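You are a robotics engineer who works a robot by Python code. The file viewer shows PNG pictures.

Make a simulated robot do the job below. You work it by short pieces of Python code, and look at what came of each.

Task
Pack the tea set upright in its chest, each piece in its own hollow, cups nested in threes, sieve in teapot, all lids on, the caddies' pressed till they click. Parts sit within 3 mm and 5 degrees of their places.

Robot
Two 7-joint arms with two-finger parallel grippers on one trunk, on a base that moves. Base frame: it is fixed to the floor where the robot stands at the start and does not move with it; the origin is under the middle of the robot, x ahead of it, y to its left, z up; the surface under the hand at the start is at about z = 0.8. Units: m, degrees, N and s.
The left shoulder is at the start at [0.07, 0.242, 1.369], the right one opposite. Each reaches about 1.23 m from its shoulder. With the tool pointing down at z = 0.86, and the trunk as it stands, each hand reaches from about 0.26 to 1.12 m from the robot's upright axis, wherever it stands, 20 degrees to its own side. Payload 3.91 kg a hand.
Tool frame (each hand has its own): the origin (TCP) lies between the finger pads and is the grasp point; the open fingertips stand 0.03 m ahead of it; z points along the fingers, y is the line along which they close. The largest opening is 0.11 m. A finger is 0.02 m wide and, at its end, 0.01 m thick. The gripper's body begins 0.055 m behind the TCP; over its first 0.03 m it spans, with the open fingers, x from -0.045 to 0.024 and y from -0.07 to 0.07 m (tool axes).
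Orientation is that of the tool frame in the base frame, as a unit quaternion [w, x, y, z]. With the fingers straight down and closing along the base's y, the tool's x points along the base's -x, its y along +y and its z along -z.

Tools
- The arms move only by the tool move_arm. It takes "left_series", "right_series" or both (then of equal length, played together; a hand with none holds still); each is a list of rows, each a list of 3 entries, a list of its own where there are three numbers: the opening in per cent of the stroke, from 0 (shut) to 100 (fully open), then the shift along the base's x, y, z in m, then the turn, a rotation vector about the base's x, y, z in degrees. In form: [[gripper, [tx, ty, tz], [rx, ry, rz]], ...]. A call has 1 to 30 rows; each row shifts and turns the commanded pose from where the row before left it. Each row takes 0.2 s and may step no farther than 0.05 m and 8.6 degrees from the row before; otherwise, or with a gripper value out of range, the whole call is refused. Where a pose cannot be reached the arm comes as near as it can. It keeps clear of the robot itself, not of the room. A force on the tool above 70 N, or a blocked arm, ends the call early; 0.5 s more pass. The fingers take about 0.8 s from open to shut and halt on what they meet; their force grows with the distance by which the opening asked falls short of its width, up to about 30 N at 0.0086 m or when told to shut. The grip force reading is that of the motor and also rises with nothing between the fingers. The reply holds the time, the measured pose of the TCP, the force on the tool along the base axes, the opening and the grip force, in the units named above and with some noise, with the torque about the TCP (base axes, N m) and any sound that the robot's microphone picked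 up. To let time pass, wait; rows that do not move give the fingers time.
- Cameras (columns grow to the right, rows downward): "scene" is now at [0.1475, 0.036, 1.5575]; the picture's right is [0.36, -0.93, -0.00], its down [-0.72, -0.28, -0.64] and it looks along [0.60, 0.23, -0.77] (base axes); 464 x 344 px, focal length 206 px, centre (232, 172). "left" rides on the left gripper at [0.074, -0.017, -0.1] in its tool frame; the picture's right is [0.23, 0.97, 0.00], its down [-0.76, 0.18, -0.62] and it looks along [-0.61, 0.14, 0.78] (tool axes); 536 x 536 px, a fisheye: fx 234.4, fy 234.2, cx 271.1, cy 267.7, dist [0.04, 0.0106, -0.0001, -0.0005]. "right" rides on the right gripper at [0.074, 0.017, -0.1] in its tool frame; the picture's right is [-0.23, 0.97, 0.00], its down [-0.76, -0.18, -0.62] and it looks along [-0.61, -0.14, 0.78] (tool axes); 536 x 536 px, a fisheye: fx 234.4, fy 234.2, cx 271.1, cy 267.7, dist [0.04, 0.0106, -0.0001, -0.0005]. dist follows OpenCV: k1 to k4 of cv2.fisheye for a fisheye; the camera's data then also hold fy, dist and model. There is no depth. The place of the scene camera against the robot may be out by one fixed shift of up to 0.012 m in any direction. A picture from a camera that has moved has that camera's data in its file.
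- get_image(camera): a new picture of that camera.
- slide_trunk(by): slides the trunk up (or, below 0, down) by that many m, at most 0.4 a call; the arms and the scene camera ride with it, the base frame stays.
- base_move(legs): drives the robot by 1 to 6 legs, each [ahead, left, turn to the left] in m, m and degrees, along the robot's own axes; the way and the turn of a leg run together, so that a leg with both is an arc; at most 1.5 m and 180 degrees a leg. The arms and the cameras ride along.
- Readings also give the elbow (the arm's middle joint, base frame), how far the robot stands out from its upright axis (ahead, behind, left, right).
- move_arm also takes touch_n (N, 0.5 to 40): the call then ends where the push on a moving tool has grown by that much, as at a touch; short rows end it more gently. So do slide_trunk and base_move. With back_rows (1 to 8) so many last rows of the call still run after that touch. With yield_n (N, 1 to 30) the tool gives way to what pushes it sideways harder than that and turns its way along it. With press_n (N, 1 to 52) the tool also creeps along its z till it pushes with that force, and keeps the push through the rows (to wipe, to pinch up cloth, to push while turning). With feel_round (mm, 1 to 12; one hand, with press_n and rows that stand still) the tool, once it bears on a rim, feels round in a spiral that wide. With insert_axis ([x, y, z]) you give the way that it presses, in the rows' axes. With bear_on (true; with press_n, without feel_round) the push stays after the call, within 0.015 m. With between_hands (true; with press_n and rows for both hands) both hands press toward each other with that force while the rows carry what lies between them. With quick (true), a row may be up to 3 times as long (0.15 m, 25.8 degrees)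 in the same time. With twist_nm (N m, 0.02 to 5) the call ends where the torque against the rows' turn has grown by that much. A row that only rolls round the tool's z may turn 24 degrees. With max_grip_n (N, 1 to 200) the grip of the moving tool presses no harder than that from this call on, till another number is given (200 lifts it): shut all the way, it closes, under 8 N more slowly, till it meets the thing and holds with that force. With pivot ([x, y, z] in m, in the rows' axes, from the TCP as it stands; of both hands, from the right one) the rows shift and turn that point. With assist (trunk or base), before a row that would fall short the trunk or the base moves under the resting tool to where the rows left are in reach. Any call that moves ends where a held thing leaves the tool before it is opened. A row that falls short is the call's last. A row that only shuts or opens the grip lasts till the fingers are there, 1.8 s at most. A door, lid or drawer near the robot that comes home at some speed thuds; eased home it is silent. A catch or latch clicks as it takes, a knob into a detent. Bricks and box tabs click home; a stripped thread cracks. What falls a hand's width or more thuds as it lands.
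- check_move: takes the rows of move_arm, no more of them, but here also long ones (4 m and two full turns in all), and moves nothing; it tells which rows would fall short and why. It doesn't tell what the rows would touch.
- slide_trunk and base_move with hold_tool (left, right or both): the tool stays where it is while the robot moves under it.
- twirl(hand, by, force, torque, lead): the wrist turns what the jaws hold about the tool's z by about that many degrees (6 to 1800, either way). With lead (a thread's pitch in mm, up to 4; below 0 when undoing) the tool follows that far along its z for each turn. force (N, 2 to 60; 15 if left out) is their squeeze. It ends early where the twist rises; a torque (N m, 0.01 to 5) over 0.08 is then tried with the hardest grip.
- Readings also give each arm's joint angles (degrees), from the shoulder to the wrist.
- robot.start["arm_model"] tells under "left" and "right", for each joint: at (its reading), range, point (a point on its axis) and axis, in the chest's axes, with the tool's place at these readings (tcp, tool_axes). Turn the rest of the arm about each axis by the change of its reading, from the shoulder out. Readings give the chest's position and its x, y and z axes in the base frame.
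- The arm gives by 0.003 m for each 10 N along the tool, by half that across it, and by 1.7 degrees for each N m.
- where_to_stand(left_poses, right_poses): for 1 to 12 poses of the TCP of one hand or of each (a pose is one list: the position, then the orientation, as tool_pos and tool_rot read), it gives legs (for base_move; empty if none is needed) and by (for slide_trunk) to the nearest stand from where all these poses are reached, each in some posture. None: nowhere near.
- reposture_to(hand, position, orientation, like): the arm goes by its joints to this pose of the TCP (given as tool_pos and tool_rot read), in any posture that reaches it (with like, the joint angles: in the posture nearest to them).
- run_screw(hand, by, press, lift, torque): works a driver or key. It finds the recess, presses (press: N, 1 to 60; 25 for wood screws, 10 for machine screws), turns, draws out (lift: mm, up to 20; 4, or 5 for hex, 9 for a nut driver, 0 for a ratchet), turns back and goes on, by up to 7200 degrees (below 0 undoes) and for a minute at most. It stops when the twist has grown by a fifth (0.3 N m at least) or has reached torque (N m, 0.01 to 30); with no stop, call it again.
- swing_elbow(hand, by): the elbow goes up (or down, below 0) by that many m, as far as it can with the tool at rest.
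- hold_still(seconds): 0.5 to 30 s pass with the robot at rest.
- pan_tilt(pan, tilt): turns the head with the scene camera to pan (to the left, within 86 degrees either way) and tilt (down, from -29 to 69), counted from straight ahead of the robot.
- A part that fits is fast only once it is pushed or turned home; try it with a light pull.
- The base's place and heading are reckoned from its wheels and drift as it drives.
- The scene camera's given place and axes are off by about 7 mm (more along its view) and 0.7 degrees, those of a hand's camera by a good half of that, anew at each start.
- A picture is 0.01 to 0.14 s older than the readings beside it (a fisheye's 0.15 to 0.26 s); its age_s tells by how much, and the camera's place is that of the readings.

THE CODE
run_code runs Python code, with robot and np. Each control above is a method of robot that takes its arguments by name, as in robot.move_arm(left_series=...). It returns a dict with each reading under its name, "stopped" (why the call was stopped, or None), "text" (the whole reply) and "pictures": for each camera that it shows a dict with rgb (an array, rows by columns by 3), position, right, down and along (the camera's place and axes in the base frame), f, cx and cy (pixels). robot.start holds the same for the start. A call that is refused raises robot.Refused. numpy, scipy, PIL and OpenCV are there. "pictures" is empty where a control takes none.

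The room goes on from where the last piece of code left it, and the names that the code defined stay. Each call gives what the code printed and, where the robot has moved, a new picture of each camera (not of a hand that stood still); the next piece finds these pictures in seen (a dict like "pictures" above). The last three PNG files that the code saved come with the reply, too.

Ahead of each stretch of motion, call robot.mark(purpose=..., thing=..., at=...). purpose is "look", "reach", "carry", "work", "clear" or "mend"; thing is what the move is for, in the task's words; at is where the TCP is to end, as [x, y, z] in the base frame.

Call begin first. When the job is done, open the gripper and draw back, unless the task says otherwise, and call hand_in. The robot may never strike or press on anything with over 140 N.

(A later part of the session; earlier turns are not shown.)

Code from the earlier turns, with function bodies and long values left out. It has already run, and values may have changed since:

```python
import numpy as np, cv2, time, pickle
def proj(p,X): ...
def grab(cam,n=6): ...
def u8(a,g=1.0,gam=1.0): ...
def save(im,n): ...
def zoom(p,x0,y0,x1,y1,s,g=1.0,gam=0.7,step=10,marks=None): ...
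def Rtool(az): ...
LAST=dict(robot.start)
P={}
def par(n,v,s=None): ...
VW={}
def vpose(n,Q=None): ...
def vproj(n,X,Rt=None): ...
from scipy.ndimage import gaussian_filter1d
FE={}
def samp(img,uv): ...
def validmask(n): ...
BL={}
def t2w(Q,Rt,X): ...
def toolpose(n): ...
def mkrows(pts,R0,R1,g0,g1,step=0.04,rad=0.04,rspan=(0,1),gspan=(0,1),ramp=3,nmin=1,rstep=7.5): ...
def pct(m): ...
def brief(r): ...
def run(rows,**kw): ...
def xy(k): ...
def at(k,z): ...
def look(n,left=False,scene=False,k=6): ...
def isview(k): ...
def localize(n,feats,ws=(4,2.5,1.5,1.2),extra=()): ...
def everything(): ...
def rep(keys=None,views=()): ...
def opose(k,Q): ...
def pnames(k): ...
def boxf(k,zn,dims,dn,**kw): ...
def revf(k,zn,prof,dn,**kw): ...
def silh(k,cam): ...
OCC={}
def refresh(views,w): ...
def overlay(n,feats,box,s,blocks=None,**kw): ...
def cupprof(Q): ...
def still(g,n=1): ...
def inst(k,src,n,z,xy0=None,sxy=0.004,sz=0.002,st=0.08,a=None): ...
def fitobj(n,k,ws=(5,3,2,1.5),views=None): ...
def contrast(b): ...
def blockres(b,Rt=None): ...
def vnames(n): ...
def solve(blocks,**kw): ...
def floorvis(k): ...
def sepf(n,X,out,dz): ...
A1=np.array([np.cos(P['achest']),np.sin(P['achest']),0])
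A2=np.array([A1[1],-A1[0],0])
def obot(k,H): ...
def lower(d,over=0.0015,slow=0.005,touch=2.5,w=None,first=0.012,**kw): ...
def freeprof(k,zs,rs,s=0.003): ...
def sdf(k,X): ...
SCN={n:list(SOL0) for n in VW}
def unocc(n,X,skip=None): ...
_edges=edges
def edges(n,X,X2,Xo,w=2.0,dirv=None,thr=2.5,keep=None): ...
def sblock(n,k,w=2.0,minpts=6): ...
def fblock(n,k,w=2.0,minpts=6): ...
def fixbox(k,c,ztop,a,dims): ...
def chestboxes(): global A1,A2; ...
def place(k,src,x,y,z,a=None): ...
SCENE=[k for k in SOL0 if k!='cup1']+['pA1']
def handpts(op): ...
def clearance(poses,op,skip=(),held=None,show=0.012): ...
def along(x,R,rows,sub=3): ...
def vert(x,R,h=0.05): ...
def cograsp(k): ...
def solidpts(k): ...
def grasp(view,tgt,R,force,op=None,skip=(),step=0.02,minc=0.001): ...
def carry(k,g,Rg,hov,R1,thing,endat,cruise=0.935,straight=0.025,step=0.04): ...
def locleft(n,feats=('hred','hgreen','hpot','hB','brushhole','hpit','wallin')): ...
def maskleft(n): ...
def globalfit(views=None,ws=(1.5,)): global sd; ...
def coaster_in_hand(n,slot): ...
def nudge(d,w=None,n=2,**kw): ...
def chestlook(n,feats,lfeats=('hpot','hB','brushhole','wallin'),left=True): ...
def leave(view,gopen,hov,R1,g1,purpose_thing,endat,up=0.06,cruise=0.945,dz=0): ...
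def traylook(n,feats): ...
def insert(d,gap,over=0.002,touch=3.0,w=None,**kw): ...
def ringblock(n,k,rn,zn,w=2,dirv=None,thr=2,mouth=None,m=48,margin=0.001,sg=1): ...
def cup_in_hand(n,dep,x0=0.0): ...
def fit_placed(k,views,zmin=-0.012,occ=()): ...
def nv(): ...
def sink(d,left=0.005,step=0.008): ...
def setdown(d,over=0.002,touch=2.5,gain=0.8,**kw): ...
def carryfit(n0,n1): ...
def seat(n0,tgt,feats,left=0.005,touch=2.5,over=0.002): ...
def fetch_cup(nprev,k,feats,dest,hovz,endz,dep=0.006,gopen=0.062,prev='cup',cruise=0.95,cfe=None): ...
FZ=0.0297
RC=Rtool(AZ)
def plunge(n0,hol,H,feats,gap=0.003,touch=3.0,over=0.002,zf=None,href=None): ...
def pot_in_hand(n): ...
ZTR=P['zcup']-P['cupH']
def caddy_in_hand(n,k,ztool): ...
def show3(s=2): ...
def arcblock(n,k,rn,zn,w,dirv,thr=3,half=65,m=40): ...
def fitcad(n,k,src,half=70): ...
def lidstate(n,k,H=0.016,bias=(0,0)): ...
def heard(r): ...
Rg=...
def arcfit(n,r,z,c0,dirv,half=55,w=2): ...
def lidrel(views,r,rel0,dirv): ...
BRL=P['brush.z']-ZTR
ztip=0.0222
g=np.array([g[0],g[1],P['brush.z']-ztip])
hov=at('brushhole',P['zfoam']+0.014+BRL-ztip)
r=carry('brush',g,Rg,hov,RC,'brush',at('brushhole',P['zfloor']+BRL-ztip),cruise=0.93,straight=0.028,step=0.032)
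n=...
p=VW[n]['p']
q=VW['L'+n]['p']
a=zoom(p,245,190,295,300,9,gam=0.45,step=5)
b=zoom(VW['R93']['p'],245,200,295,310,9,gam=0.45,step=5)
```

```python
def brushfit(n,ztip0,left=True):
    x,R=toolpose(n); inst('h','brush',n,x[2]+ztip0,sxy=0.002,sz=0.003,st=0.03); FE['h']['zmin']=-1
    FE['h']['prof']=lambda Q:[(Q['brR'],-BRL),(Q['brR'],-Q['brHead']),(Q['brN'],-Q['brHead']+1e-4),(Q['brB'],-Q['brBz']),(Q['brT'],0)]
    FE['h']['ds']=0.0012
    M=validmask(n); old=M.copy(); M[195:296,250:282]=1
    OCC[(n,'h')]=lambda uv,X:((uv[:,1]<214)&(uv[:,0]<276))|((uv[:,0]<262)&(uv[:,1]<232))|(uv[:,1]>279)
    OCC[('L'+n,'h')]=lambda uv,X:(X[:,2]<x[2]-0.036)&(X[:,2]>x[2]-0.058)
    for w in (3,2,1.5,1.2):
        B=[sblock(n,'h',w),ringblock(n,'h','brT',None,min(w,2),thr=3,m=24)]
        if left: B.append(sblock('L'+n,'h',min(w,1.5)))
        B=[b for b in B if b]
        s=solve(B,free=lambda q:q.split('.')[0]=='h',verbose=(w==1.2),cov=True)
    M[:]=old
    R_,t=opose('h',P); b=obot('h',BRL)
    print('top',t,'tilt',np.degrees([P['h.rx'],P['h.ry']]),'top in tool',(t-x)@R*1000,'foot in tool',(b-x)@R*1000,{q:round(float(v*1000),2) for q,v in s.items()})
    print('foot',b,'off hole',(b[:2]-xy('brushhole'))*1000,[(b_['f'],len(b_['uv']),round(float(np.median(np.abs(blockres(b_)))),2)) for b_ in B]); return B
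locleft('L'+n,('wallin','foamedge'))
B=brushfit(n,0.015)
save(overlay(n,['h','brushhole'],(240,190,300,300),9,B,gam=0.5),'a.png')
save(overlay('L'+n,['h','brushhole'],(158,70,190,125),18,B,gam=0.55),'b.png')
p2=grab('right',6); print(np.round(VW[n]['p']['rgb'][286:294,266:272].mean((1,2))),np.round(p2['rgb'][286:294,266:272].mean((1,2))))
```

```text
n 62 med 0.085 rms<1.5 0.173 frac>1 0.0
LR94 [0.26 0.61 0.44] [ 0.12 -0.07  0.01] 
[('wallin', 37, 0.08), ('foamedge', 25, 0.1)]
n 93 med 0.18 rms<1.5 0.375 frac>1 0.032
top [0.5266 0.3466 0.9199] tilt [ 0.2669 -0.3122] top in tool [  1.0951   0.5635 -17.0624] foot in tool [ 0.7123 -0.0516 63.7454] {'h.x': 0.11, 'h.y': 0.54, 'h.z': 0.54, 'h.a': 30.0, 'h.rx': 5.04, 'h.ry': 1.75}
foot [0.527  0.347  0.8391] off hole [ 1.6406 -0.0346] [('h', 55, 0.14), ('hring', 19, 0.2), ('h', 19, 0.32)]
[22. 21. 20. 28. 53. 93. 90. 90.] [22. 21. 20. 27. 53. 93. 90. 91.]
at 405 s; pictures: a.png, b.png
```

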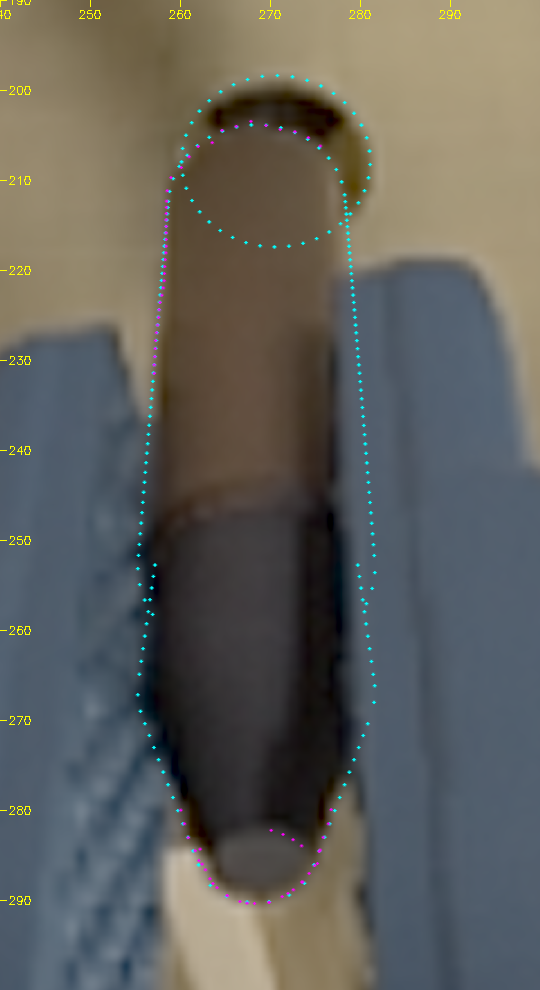

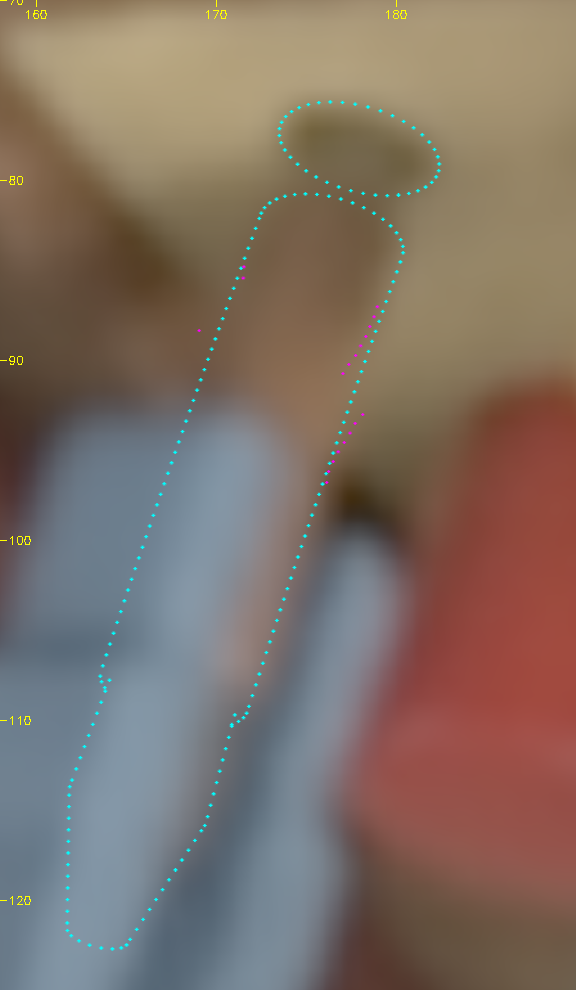

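```python
def holearc(n):
    M=validmask(n); old=M.copy(); M[190:216,250:290]=1
    th=np.arange(60)*2*np.pi/60; F=FE['brushhole']
    par('tmp.x',P['brushhole.x'],0.003); par('tmp.y',P['brushhole.y'],0.003); r=P['brushhole.r']; z=P['zfoam']
    def pts(Q,th,dr=0): return np.stack([Q['tmp.x']+(r+dr)*np.cos(th),Q['tmp.y']+(r+dr)*np.sin(th),0*th+z],1)
    c=vpose(n)[1]; b=obot('h',BRL)
    for w in (2,1.5,1.2):
        X=pts(P,th); s=(b[2]-c[2])/(X[:,2]-c[2]); Y=c+(X-c)*s[:,None]; t=opose('h',P)[1]
        dmin=np.min([np.hypot(*((c+(X-c)*((zz-c[2])/(X[:,2]-c[2]))[:,None])[:,:2]-b[:2]).T) for zz in np.arange(b[2],b[2]+0.04,0.002)],0)
        ok,uv,nr,st=_edges(n,X,pts(P,th+1e-3),pts(P,th,1e-4),w,(1,1,0.3),3,dmin>P['brR']+0.0015)
        bl=dict(view=n,names=['tmp.x','tmp.y'],fn=(lambda Q,Rt,tt=th[ok]:pts(Q,tt)),uv=uv[ok],nrm=nr[ok],sig=0.5,c=0.35,f='arc')
        solve([bl],free=lambda q:q in('tmp.x','tmp.y'),verbose=False)
    M[:]=old
    print('hole as seen - map',(xy('tmp')-xy('brushhole'))*1000,len(bl['uv'])); return xy('tmp').copy(),bl
hc,bl=holearc(n)
b=obot('h',BRL); dd=hc-b[:2]; print('hole-foot',dd*1000,'A1,A2',dd@A1[:2]*1000,dd@A2[:2]*1000)
save(overlay(n,[],(250,190,290,225),20,B+[bl],gam=0.5),'a.png')
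```

```text
hole as seen - map [-0.2398  0.5744] 29
hole-foot [-1.8804  0.6089] A1,A2 1.287042755254826 -1.5001195761000605
at 405 s; pictures: a.png
```

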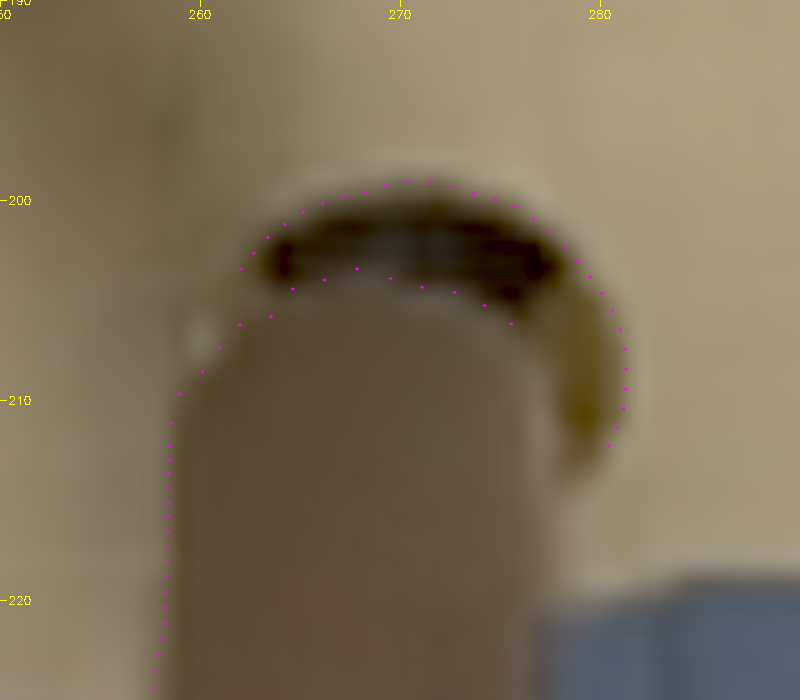

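```python
x0,R0=toolpose(n); relb=(obot('h',BRL)-x0)@R0
dd=0.00105*A1-0.0015*A2
r=sink(np.array([dd[0],dd[1],P['zfoam']-obot('h',BRL)[2]]),0.0035,step=0.004)
n=nv(); chestlook(n,['foamedge','wallin','pgl','prl'],lfeats=('wallin','foamedge'),left=True)
B=brushfit(n,0.0165); hc,bl=holearc(n)
x,R=toolpose(n); b=x+R@relb
for nm,bb in (('fit',obot('h',BRL)),('tool',b)):
    dd=hc-bb[:2]; print(nm,bb,'hole-foot A1,A2',dd@A1[:2]*1000,dd@A2[:2]*1000)
save(overlay(n,[],(250,190,290,225),20,B+[bl],gam=0.5),'a.png')
save(overlay('L'+n,['h','brushhole'],(158,68,190,120),18,B,gam=0.55),'b.png')
```

```text
t 405.3 stop None pos [0.5252, 0.3472, 0.8959] F [0.0, 0.8, -0.1] T [0.02, 0.04, 0.0] open 0.0138 gf 15.2 q [43.9, 23.4, -71.8, 96.7, 48.1, -91.2, -10.4] elb [0.6032, -0.1502, 1.1057] trunk [-0.909, 0.031]
n 127 med 0.15 rms<1.5 0.344 frac>1 0.016
R95 [ 0.69 -0.    0.35] [-0.02  0.1  -0.06] 
[('foamedge', 24, 0.17), ('wallin', 16, 0.17), ('pgl', 48, 0.1), ('prl', 39, 0.24)]
n 60 med 0.066 rms<1.5 0.187 frac>1 0.0
LR95 [0.21 0.6  0.5 ] [ 0.13 -0.09  0.01] 
[('wallin', 37, 0.06), ('foamedge', 23, 0.07)]
n 96 med 0.166 rms<1.5 0.419 frac>1 0.052
top [0.5241 0.349  0.911 ] tilt [-2.0291 -0.6485] top in tool [ -1.1691  -0.1073 -14.8978] foot in tool [ 1.6215  0.2624 65.8643] {'h.x': 0.1, 'h.y': 0.47, 'h.z': 0.48, 'h.a': 30.0, 'h.rx': 4.98, 'h.ry': 1.94}
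foot [0.525  0.3461 0.8302] off hole [-0.3392 -0.919 ] [('h', 54, 0.14), ('hring', 22, 0.23), ('h', 20, 0.2)]
Traceback (most recent call last):
  File "code23", line 60, in solve
    base,pert=cache[n]; r=blockres(b,base); J=[]; I=[]
                          ~~~~~~~~^^^^^^^^
  File "code33", line 11, in blockres
    if 'k' not in b: b['k']=contrast(b)
                            ~~~~~~~~^^^
  File "code33", line 5, in contrast
    a=samp(img,(b['uv']+b['nrm']*d)[None])[0].mean(1); c=samp(img,(b['uv']-b['nrm']*d)[None])[0].mean(1)
      ~~~~^^^^^^^^^^^^^^^^^^^^^^^^^^^^^^^^
  File "code24", line 16, in samp
    return cv2.remap(img,uv[...,0].astype(np.float32),uv[...,1].astype(np.float32),cv2.INTER_CUBIC,borderMode=cv2.BORDER_REPLICATE)
           ~~~~~~~~~^^^^^^^^^^^^^^^^^^^^^^^^^^^^^^^^^^^^^^^^^^^^^^^^^^^^^^^^^^^^^^^^^^^^^^^^^^^^^^^^^^^^^^^^^^^^^^^^^^^^^^^^^^^^^^^
cv2.error: OpenCV(4.12.0) /io/opencv/modules/imgproc/src/imgwarp.cpp:1703: error: (-215:Assertion failed) !_map1.empty() in function 'remap'
at 406 s; pictures: scene, right
```

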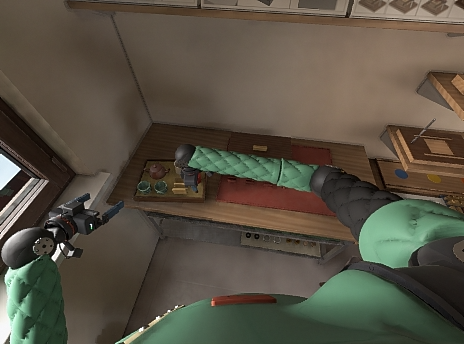

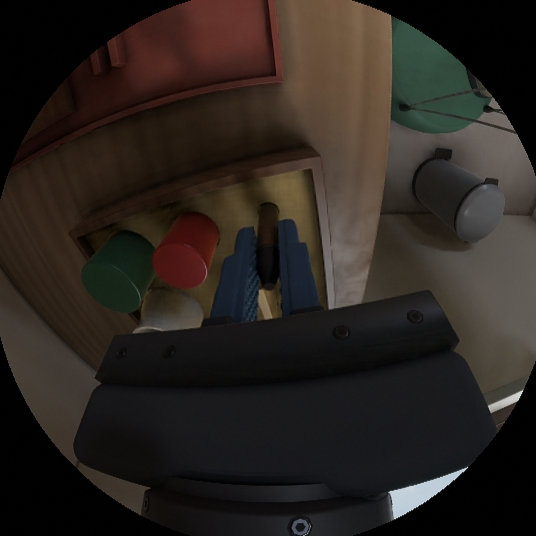

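```python
x,R=toolpose(n); b=x+R@relb; print('foot by tool',b,(b[:2]-xy('brushhole'))*1000)
save(np.hstack([overlay(n,['brushhole'],(250,192,290,227),14,None,gam=0.5),zoom(VW[n]['p'],250,192,290,227,14,gam=0.5)]),'a.png')
save(np.hstack([overlay('L'+n,['h','brushhole'],(158,68,190,120),16,None,gam=0.55),zoom(VW['L'+n]['p'],158,68,190,120,16,gam=0.55)]),'b.png')
print(np.round(VW['R94']['p']['rgb'][286:294,266:272].mean((1,2))),np.round(VW[n]['p']['rgb'][286:294,266:272].mean((1,2))))
for v in ('R94',n): print(np.round(VW[v]['p']['rgb'][197:210,266:271].mean((1))).T)
```

```text
foot by tool [0.525  0.3471 0.8323] [-0.4071  0.0446]
[22. 21. 20. 28. 53. 93. 90. 90.] [21. 20. 19. 24. 42. 72. 72. 71.]
[[86. 86. 70. 35. 11.  8. 12. 22. 29. 31. 32. 32. 33.]
 [72. 73. 59. 28.  6.  5.  8. 16. 21. 21. 21. 22. 22.]
 [45. 48. 40. 15.  1.  2.  4. 10. 13. 12. 12. 12. 13.]]
[[69. 66. 64. 64. 54. 31. 11. 18. 24. 25. 26. 27. 27.]
 [57. 54. 53. 53. 45. 24.  5. 11. 17. 17. 17. 18. 19.]
 [34. 32. 32. 33. 29. 12.  0.  4.  9.  9.  9.  9. 10.]]
at 406 s; pictures: a.png, b.png
```

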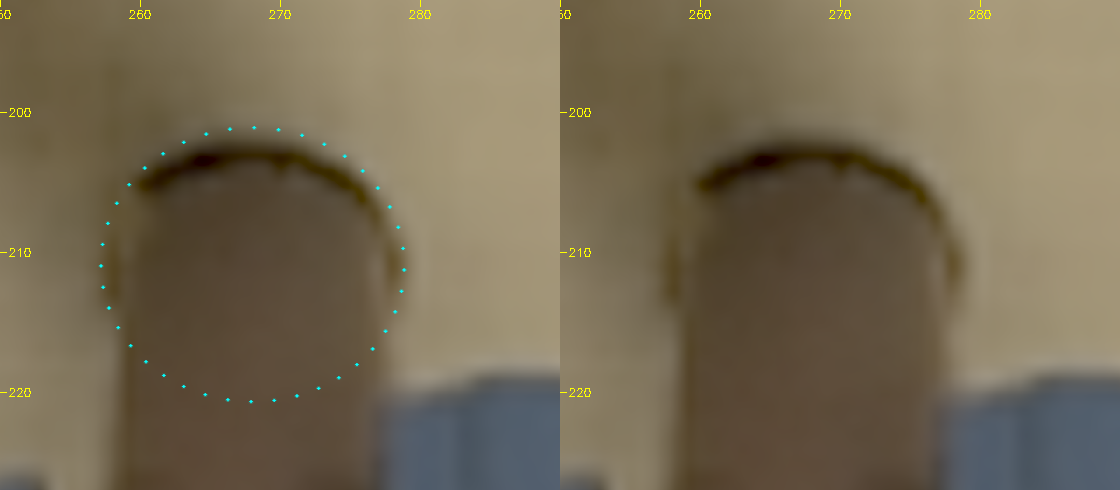

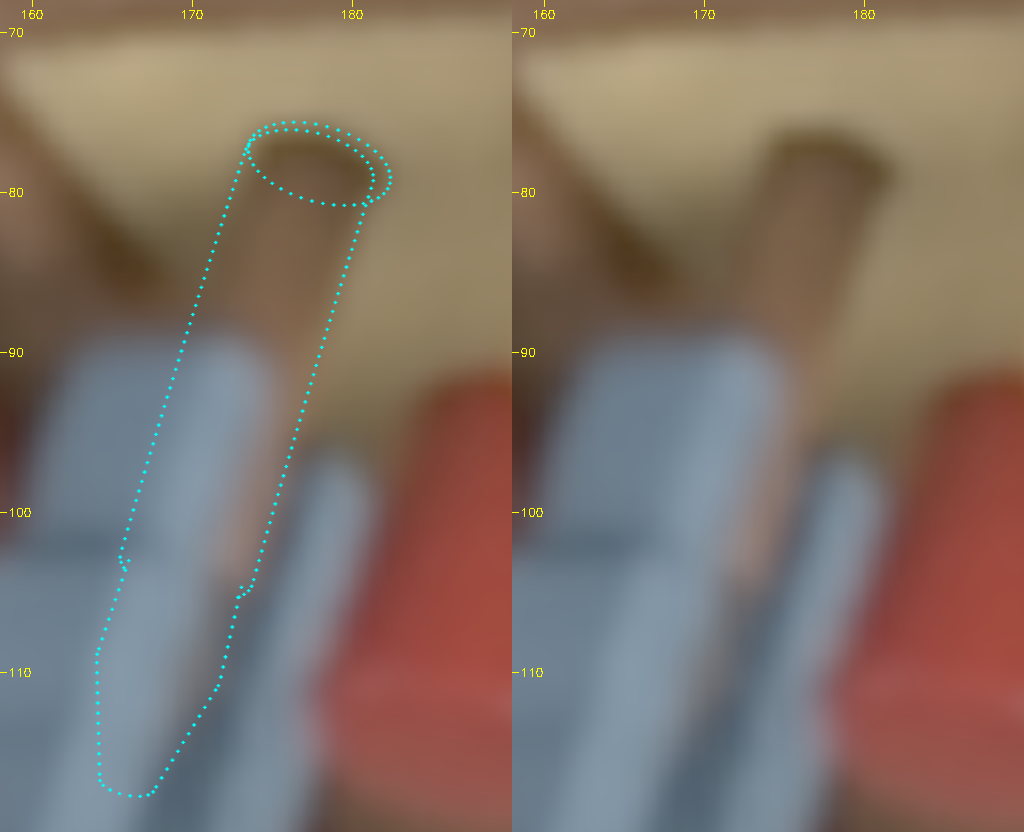

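```python
d=np.r_[0.0002*A1[:2],P['zfloor']-b[2]]
r=insert(d,0.003,over=0.003,touch=2.5)
n=nv(); chestlook(n,['foamedge','wallin','pgl','prl'],lfeats=('wallin','foamedge'),left=True)
x,R=toolpose(n); b=x+R@relb; print('foot by tool',b,(b[:2]-xy('brushhole'))*1000,LAST['right_mean force'])
save(overlay(n,['brushhole'],(235,195,305,305),8,None,gam=0.5),'a.png')
save(overlay('L'+n,['brushhole'],(158,68,190,120),16,None,gam=0.55),'b.png')
```

```text
t 408.1 stop stopped in row 9 (right hand): the force on the tool changed by as much as was asked; the commanded pose now lies on the row's line, as far along as the tool got pos [0.5252, 0.3458, 0.8781] F [1.2, 1.5, -1.6] T [0.02, -0.07, 0.0] open 0.0138 gf 14.7 q [43.1, 23.2, -72.3, 95.4, 47.1, -89.8, -10.8] elb [0.5963, -0.1516, 1.0967] trunk [-0.908, 0.032]
   >> stopped in row 9 (right hand): the force on the tool changed by as much as was asked; the commanded pose now lies on the row's line, as far along as the tool got
went down 17.8 of 24.5
n 100 med 0.18 rms<1.5 0.321 frac>1 0.0
R96 [-0.13 -0.22  0.3 ] [0.   0.01 0.07] 
[('foamedge', 19, 0.22), ('wallin', 12, 0.16), ('pgl', 31, 0.11), ('prl', 38, 0.28)]
n 56 med 0.074 rms<1.5 0.189 frac>1 0.0
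LR96 [0.24 0.62 0.5 ] [ 0.13 -0.08  0.02] 
[('wallin', 37, 0.06), ('foamedge', 19, 0.11)]
foot by tool [0.5247 0.3462 0.8142] [-0.6488 -0.8002] [0.86, 0.01, -0.7]
at 409 s; pictures: scene, right, a.png, b.png
```

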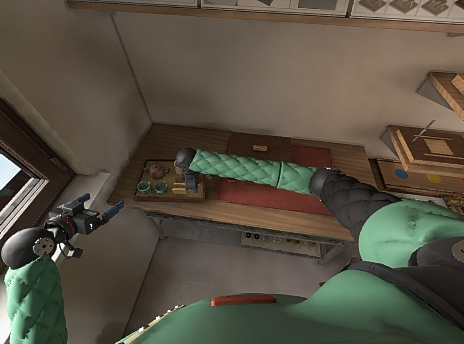

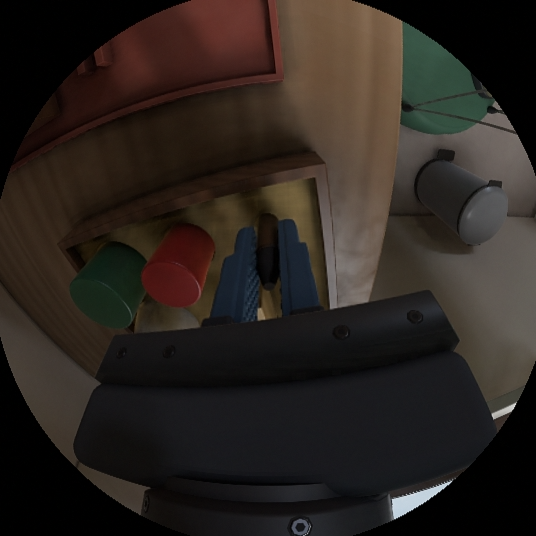

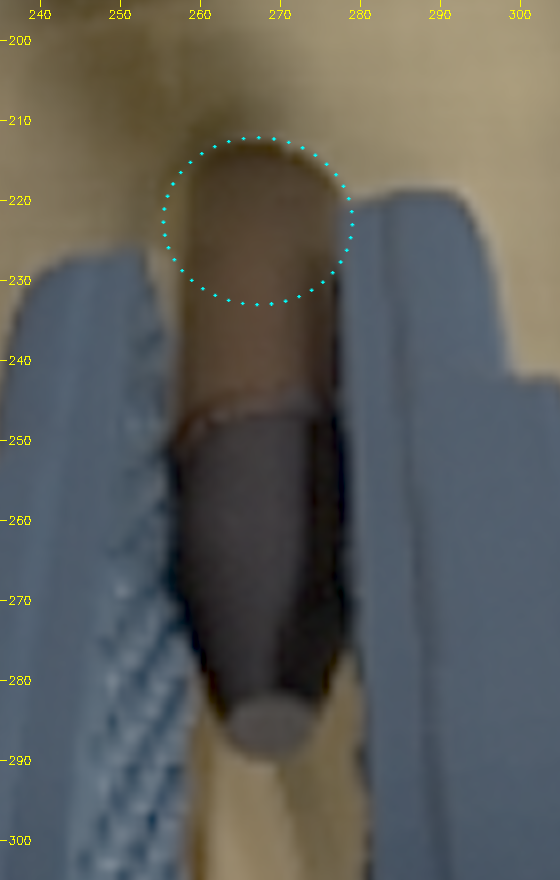

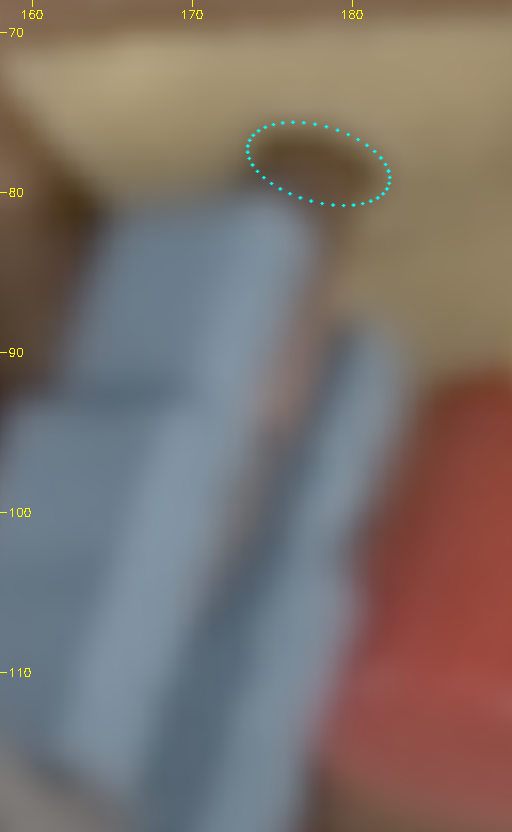

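```python
r=setdown(np.array([0.0008,0.0007,-0.0062]),over=0.003,touch=4,gain=1.0)
n=nv(); chestlook(n,['foamedge','wallin','pgl','prl'],lfeats=('wallin','foamedge'),left=True)
x,R=toolpose(n); b=x+R@relb; print('foot by tool',b,(b[:2]-xy('brushhole'))*1000,LAST['right_mean force'])
save(overlay(n,['brushhole'],(235,195,305,305),8,None,gam=0.5),'a.png')
```

```text
t 410.2 stop stopped in row 6 (right hand): the force on the tool changed by as much as was asked; the commanded pose now lies on the row's line, as far along as the tool got pos [0.5246, 0.3477, 0.8735] F [0.6, 0.3, 1.0] T [-0.01, -0.06, 0.02] open 0.0138 gf 14.8 q [43.0, 23.0, -72.4, 94.8, 46.9, -89.4, -11.1] elb [0.595, -0.1488, 1.0994] trunk [-0.908, 0.032]
   >> stopped in row 6 (right hand): the force on the tool changed by as much as was asked; the commanded pose now lies on the row's line, as far along as the tool got
went down 4.7 of 6.2
n 93 med 0.217 rms<1.5 0.411 frac>1 0.043
R97 [ 0.26 -0.01 -0.31] [-0.   -0.04 -0.01] 
[('foamedge', 15, 0.18), ('wallin', 13, 0.23), ('pgl', 27, 0.09), ('prl', 38, 0.43)]
n 57 med 0.062 rms<1.5 0.213 frac>1 0.0
LR97 [0.21 0.6  0.52] [ 0.14 -0.09  0.01] 
[('wallin', 38, 0.05), ('foamedge', 19, 0.08)]
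foot by tool [0.5247 0.3471 0.809 ] [-0.6872  0.1233] [0.71, 0.34, 1.77]
at 411 s; pictures: scene, right, a.png
```

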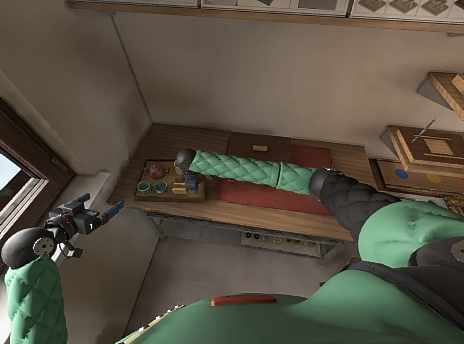

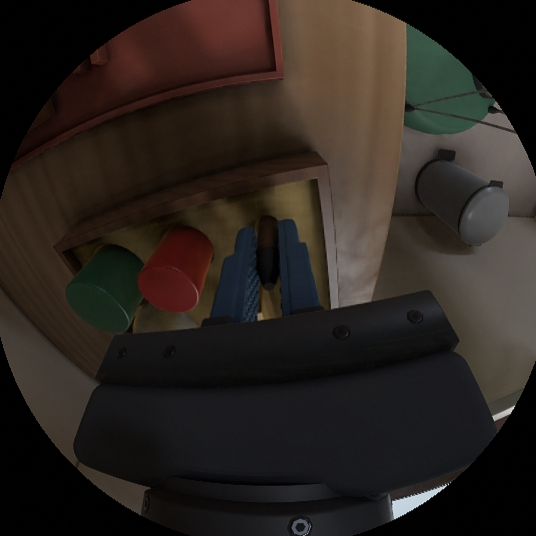

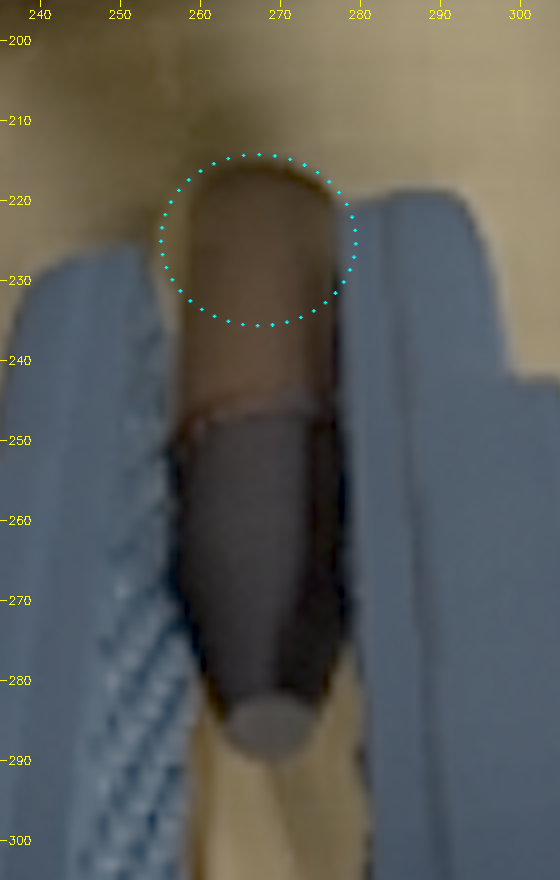

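```python
FE['brush']['prof']=FE['h']['prof']
place('pbr','brush',P['brushhole.x']-0.0004,P['brushhole.y'],P['zfloor']+BRL); FE['pbr']['zmin']=-0.056; SCENE.append('pbr')
RH=Rtool(np.degrees(P['lid.a'])); zg=P['lid.z']+0.003+FZ
hov=at('han',P['han.z']+0.012+FZ)
x,R=toolpose(n); zc=0.975
pts=[x,np.r_[x[:2],zc],np.r_[hov[:2],zc],hov]
rows=mkrows(pts,R,RH,pct(0.034),pct(0.034),step=0.04,rad=[0.05,0.03],rspan=(0.25,0.85))
c=clearance(along(x,R,rows),0.034); t=robot.check_move(right_series=rows)['text']; print(len(rows),t)
if c>0.004 and t=='every row is in reach':
    robot.mark(purpose='clear',thing='brush',at=(x+[0,0,0.06]).tolist())
    r=run(still(pct(0.034)))
    robot.mark(purpose='reach',thing='chest lid',at=at('han',zg).tolist())
    r=run(rows)
    n=nv(); look(n,left=True,scene=True,k=8); SCN[n]=list(SCENE); localize(n,['lid','han'],ws=(5,3,2,1.2))
    print((at('han',zg)-toolpose(n)[0])*1000)
    SCN['L'+n]=list(SCENE); maskleft('L'+n); locleft('L'+n,('wallin','foamedge'))
    save(overlay(n,['lid','han'],(0,0,536,400),2,BL[n],gam=0.6),'a.png')
    save(zoom(VW['L'+n]['p'],140,40,370,170,5.5,gam=0.65),'b.png')
```

```text
clearance mm {'pbr': 9.2, 'wl0': 9.9}
16 every row is in reach
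t 411.6 stop None pos [0.525, 0.3477, 0.8735] F [-1.3, 0.5, 1.0] T [-0.02, -0.03, 0.0] open 0.0338 gf 0.2 q [43.0, 23.0, -72.4, 94.8, 47.0, -89.4, -11.1] elb [0.5925, -0.1511, 1.0965] trunk [-0.908, 0.032]
   >> right_mean force: [0.3, 0.24, 0.27]
t 416.0 stop None pos [0.8564, 0.1524, 0.9435] F [-0.1, 0.2, 0.0] T [-0.01, -0.01, 0.0] open 0.0338 gf 0.2 q [47.4, 43.4, -60.1, 85.5, 60.6, -85.4, -34.9] elb [0.6623, -0.3099, 1.1945] trunk [-0.908, 0.032]
n 82 med 0.267 rms<1.5 0.473 frac>1 0.037
R98 [-0.34  0.8   0.59] [-0.02  0.01  0.09] 
[('lid', 44, 0.32), ('han', 38, 0.21)]
[ -0.1329   0.2818 -31.245 ]
n 67 med 0.089 rms<1.5 0.156 frac>1 0.0
LR98 [-0.56 -0.16 -0.19] [ 0.07 -0.01 -0.05] 
[('wallin', 39, 0.1), ('foamedge', 28, 0.06)]
at 417 s; pictures: scene, right, a.png, b.png
```

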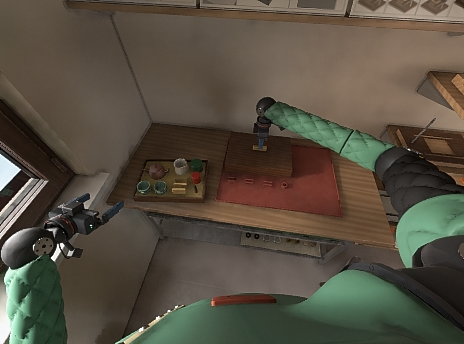

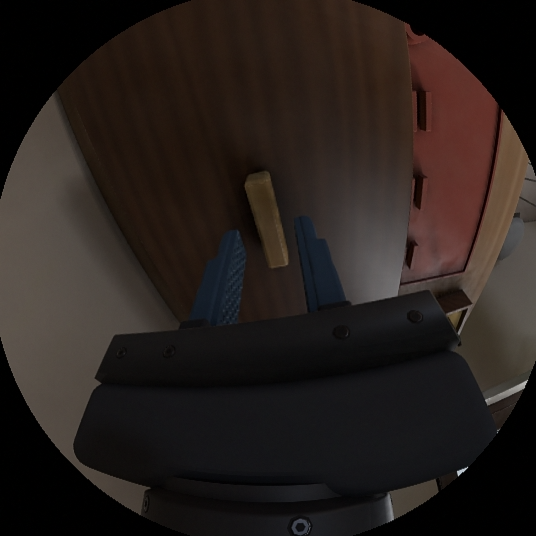

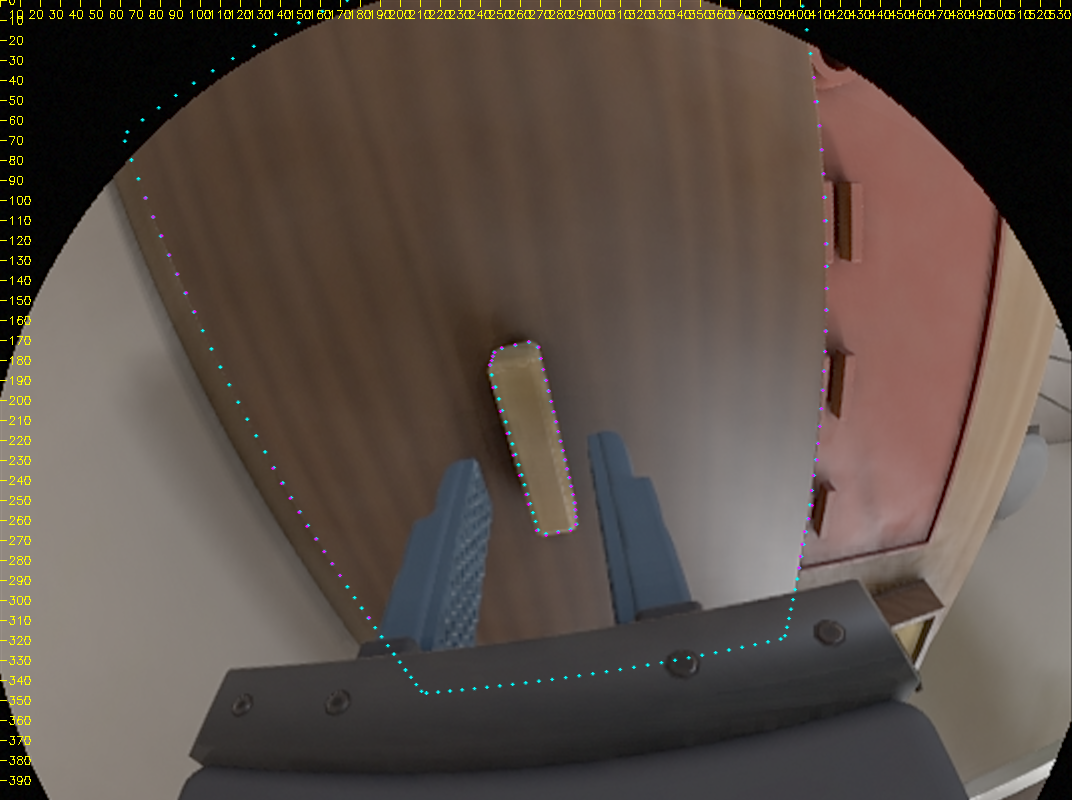

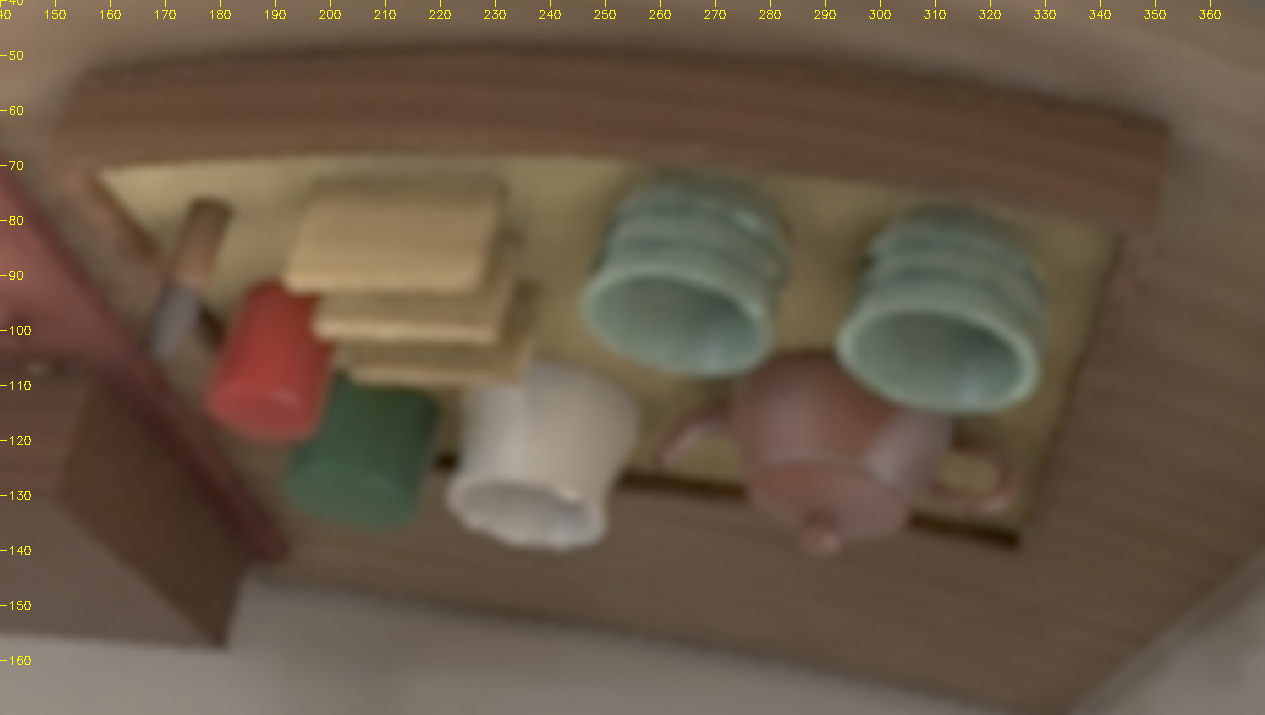

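```python
Ln='L'+n
FE['pbr']['ds']=0.0015; FE['pbr']['thr']=1.5
im0=overlay(Ln,['pbr','brushhole'],(158,68,190,112),20,None,gam=0.6)
par('pbr.rx',0,0.1); par('pbr.ry',0,0.1)
for w in (2,1.5,1.2):
    B=[b for b in (sblock(Ln,'pbr',w),) if b]
    s=solve(B,free=lambda q:q.split('.')[0]=='pbr',verbose=(w==1.2),cov=True)
R_,t=opose('pbr',P); print(t,np.degrees([P['pbr.rx'],P['pbr.ry']]),obot('pbr',BRL),{q:round(float(v*1000),2) for q,v in s.items()})
print('lean along A1,A2',np.degrees(R_[:,2]@A1),np.degrees(R_[:,2]@A2))
save(np.hstack([im0,overlay(Ln,['pbr'],(158,68,190,112),20,B,gam=0.6)]),'a.png')
save(overlay(Ln,['pA3','pB3','pA1','pB1','ppit','ppot','ppl','pgl','prl','pc1','pc2','pc3'],(160,60,345,150),7,None,gam=0.65),'b.png')
m=proj(SC,at('brushhole',0.85)); save(zoom(SC,m[0]-70,m[1]-35,m[0]+20,m[1]+20,12,gam=0.7),'c.png')
```

```text
n 83 med 0.165 rms<1.5 0.421 frac>1 0.06
[0.5234 0.3466 0.8864] [1.1024 2.8823] [0.5193 0.3481 0.8057] {'pbr.x': 1.74, 'pbr.y': 0.5, 'pbr.z': 0.92, 'pbr.rx': 17.95, 'pbr.ry': 65.64}
lean along A1,A2 -2.1276236252440777 2.233068628516092
at 417 s; pictures: a.png, b.png, c.png
```

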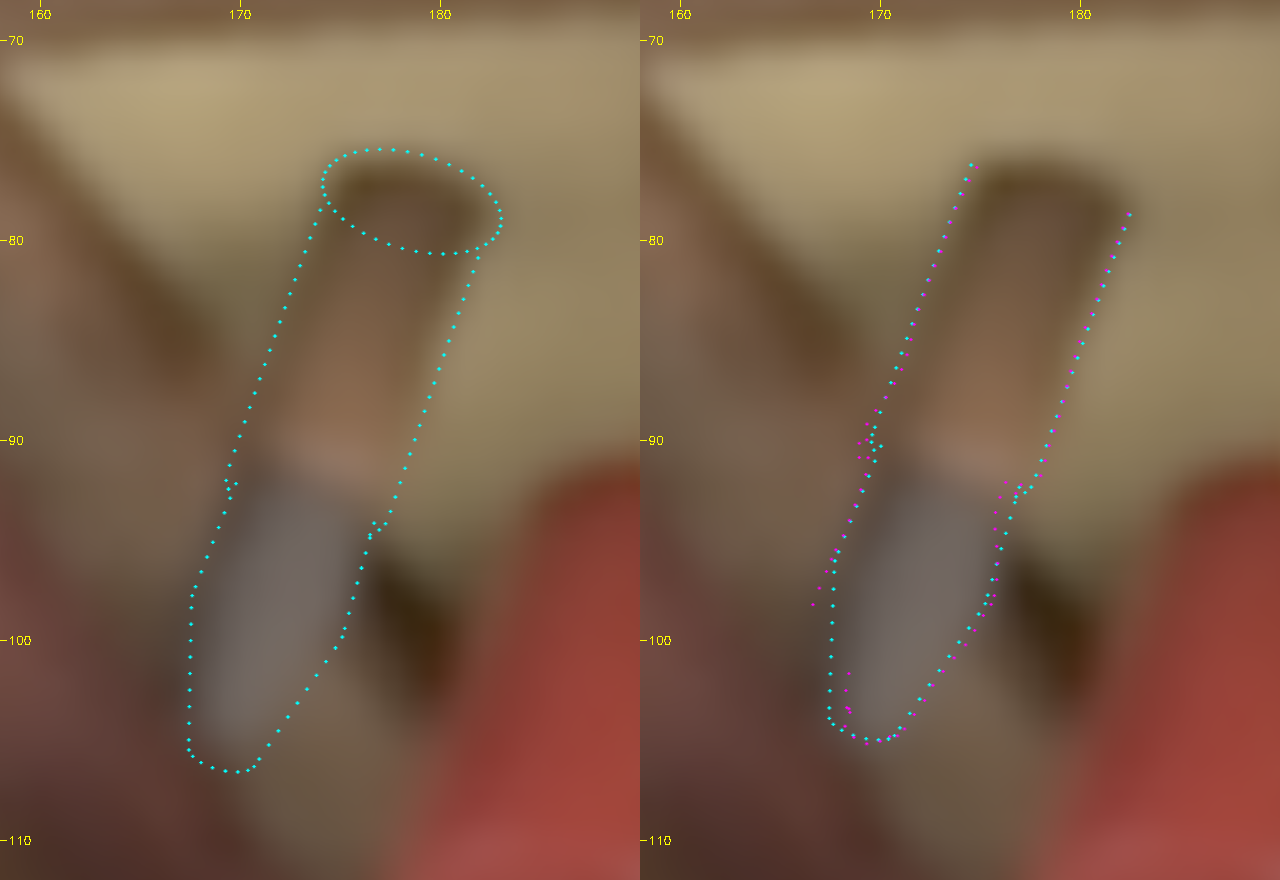

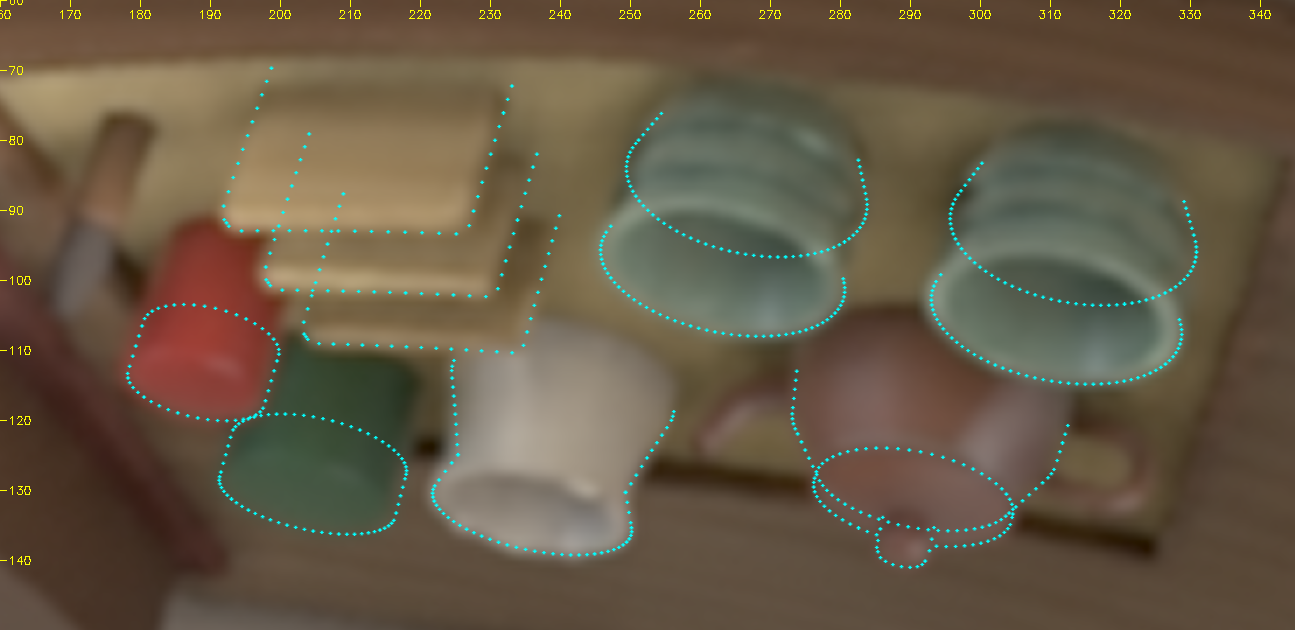

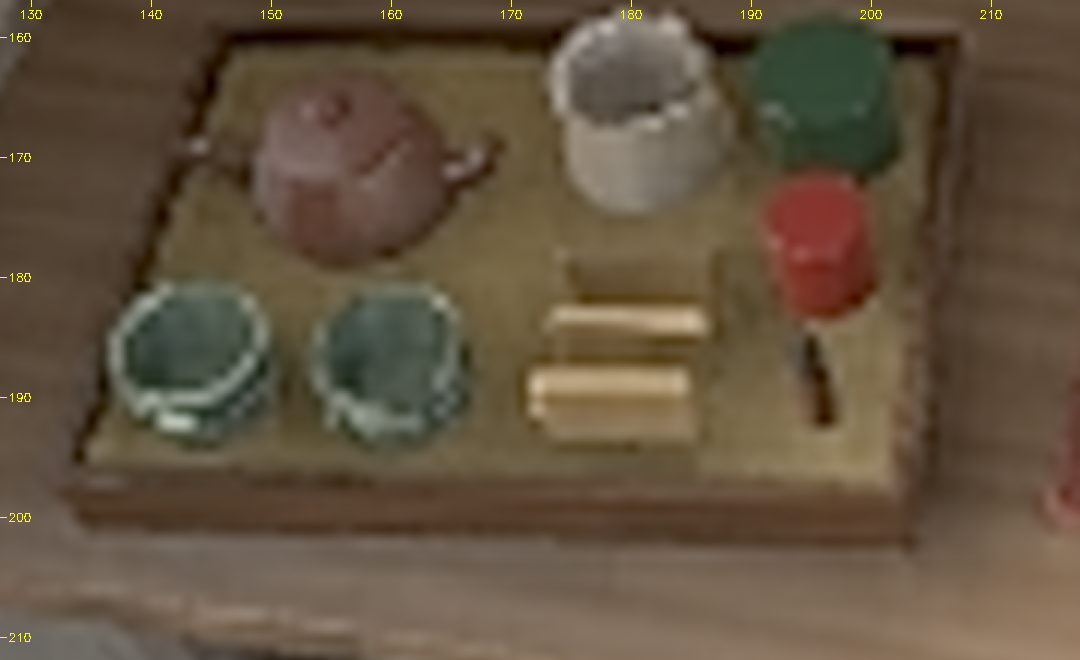

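```python
def rect(v,k0,zs,ss,dirv):
    # picture resampled on a vertical plane through the hole's axis
    X=np.array([[np.r_[xy(k0),0]+dirv*s+[0,0,z] for s in ss] for z in zs]); uv=vproj(v,X.reshape(-1,3)).reshape(len(zs),len(ss),2)
    return samp(VW[v]['p']['rgb'],uv)
c=vpose(Ln)[1]; e=np.r_[xy('brushhole')-c[:2],0]; e/=np.linalg.norm(e); side=np.cross([0,0,1.],e); print('view dir',e,'elev',np.degrees(np.arctan2(c[2]-0.87,np.linalg.norm(xy('brushhole')-c[:2]))))
zs=np.arange(0.90,0.82,-0.0001); ss=np.arange(-0.014,0.014,0.0001)
ims=[u8(rect(v,'brushhole',zs,ss,side),1,0.6) for v in ('LR96','LR97',Ln)]
im=np.hstack(ims).copy()
for z in np.arange(0.83,0.90,0.01):
    r_=int((0.90-z)/0.0001); cv2.line(im,(0,r_),(im.shape[1],r_),(0,255,255),1); cv2.putText(im,'%.2f'%z,(2,r_-3),0,0.45,(0,255,255),1)
for i in range(3): cv2.line(im,(140+280*i,0),(140+280*i,800),(255,255,0),1)
save(im,'a.png')
for v in ('LR96','LR97',Ln):
    a=rect(v,'brushhole',zs,np.arange(0.002,0.005,0.0005),side).mean(1); f=gaussian_filter1d(a[:,0]/a[:,2],8,order=1); m=(zs>0.85)&(zs<0.875); print(v,'joint z',zs[m][np.argmax(f[m])])
SC2=grab('scene',16)
m=proj(SC2,at('brushhole',0.85))
mk=[np.array([proj(SC2,at(k,z)) for z in zz]) for k,zz in (('brushhole',(0.8294,0.8886)),('prl',(0.8752,)),('pgl',(0.8752,)))]
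save(zoom(SC2,m[0]-18,m[1]-32,m[0]+18,m[1]+14,20,gam=0.7,marks=mk,step=5),'b.png')
```

```text
view dir [ 0.9733 -0.2296  0.    ] elev 27.15877516762994
LR96 joint z 0.863900000000004
LR97 joint z 0.8601000000000044
LR98 joint z 0.855200000000005
at 417 s; pictures: a.png, b.png
```

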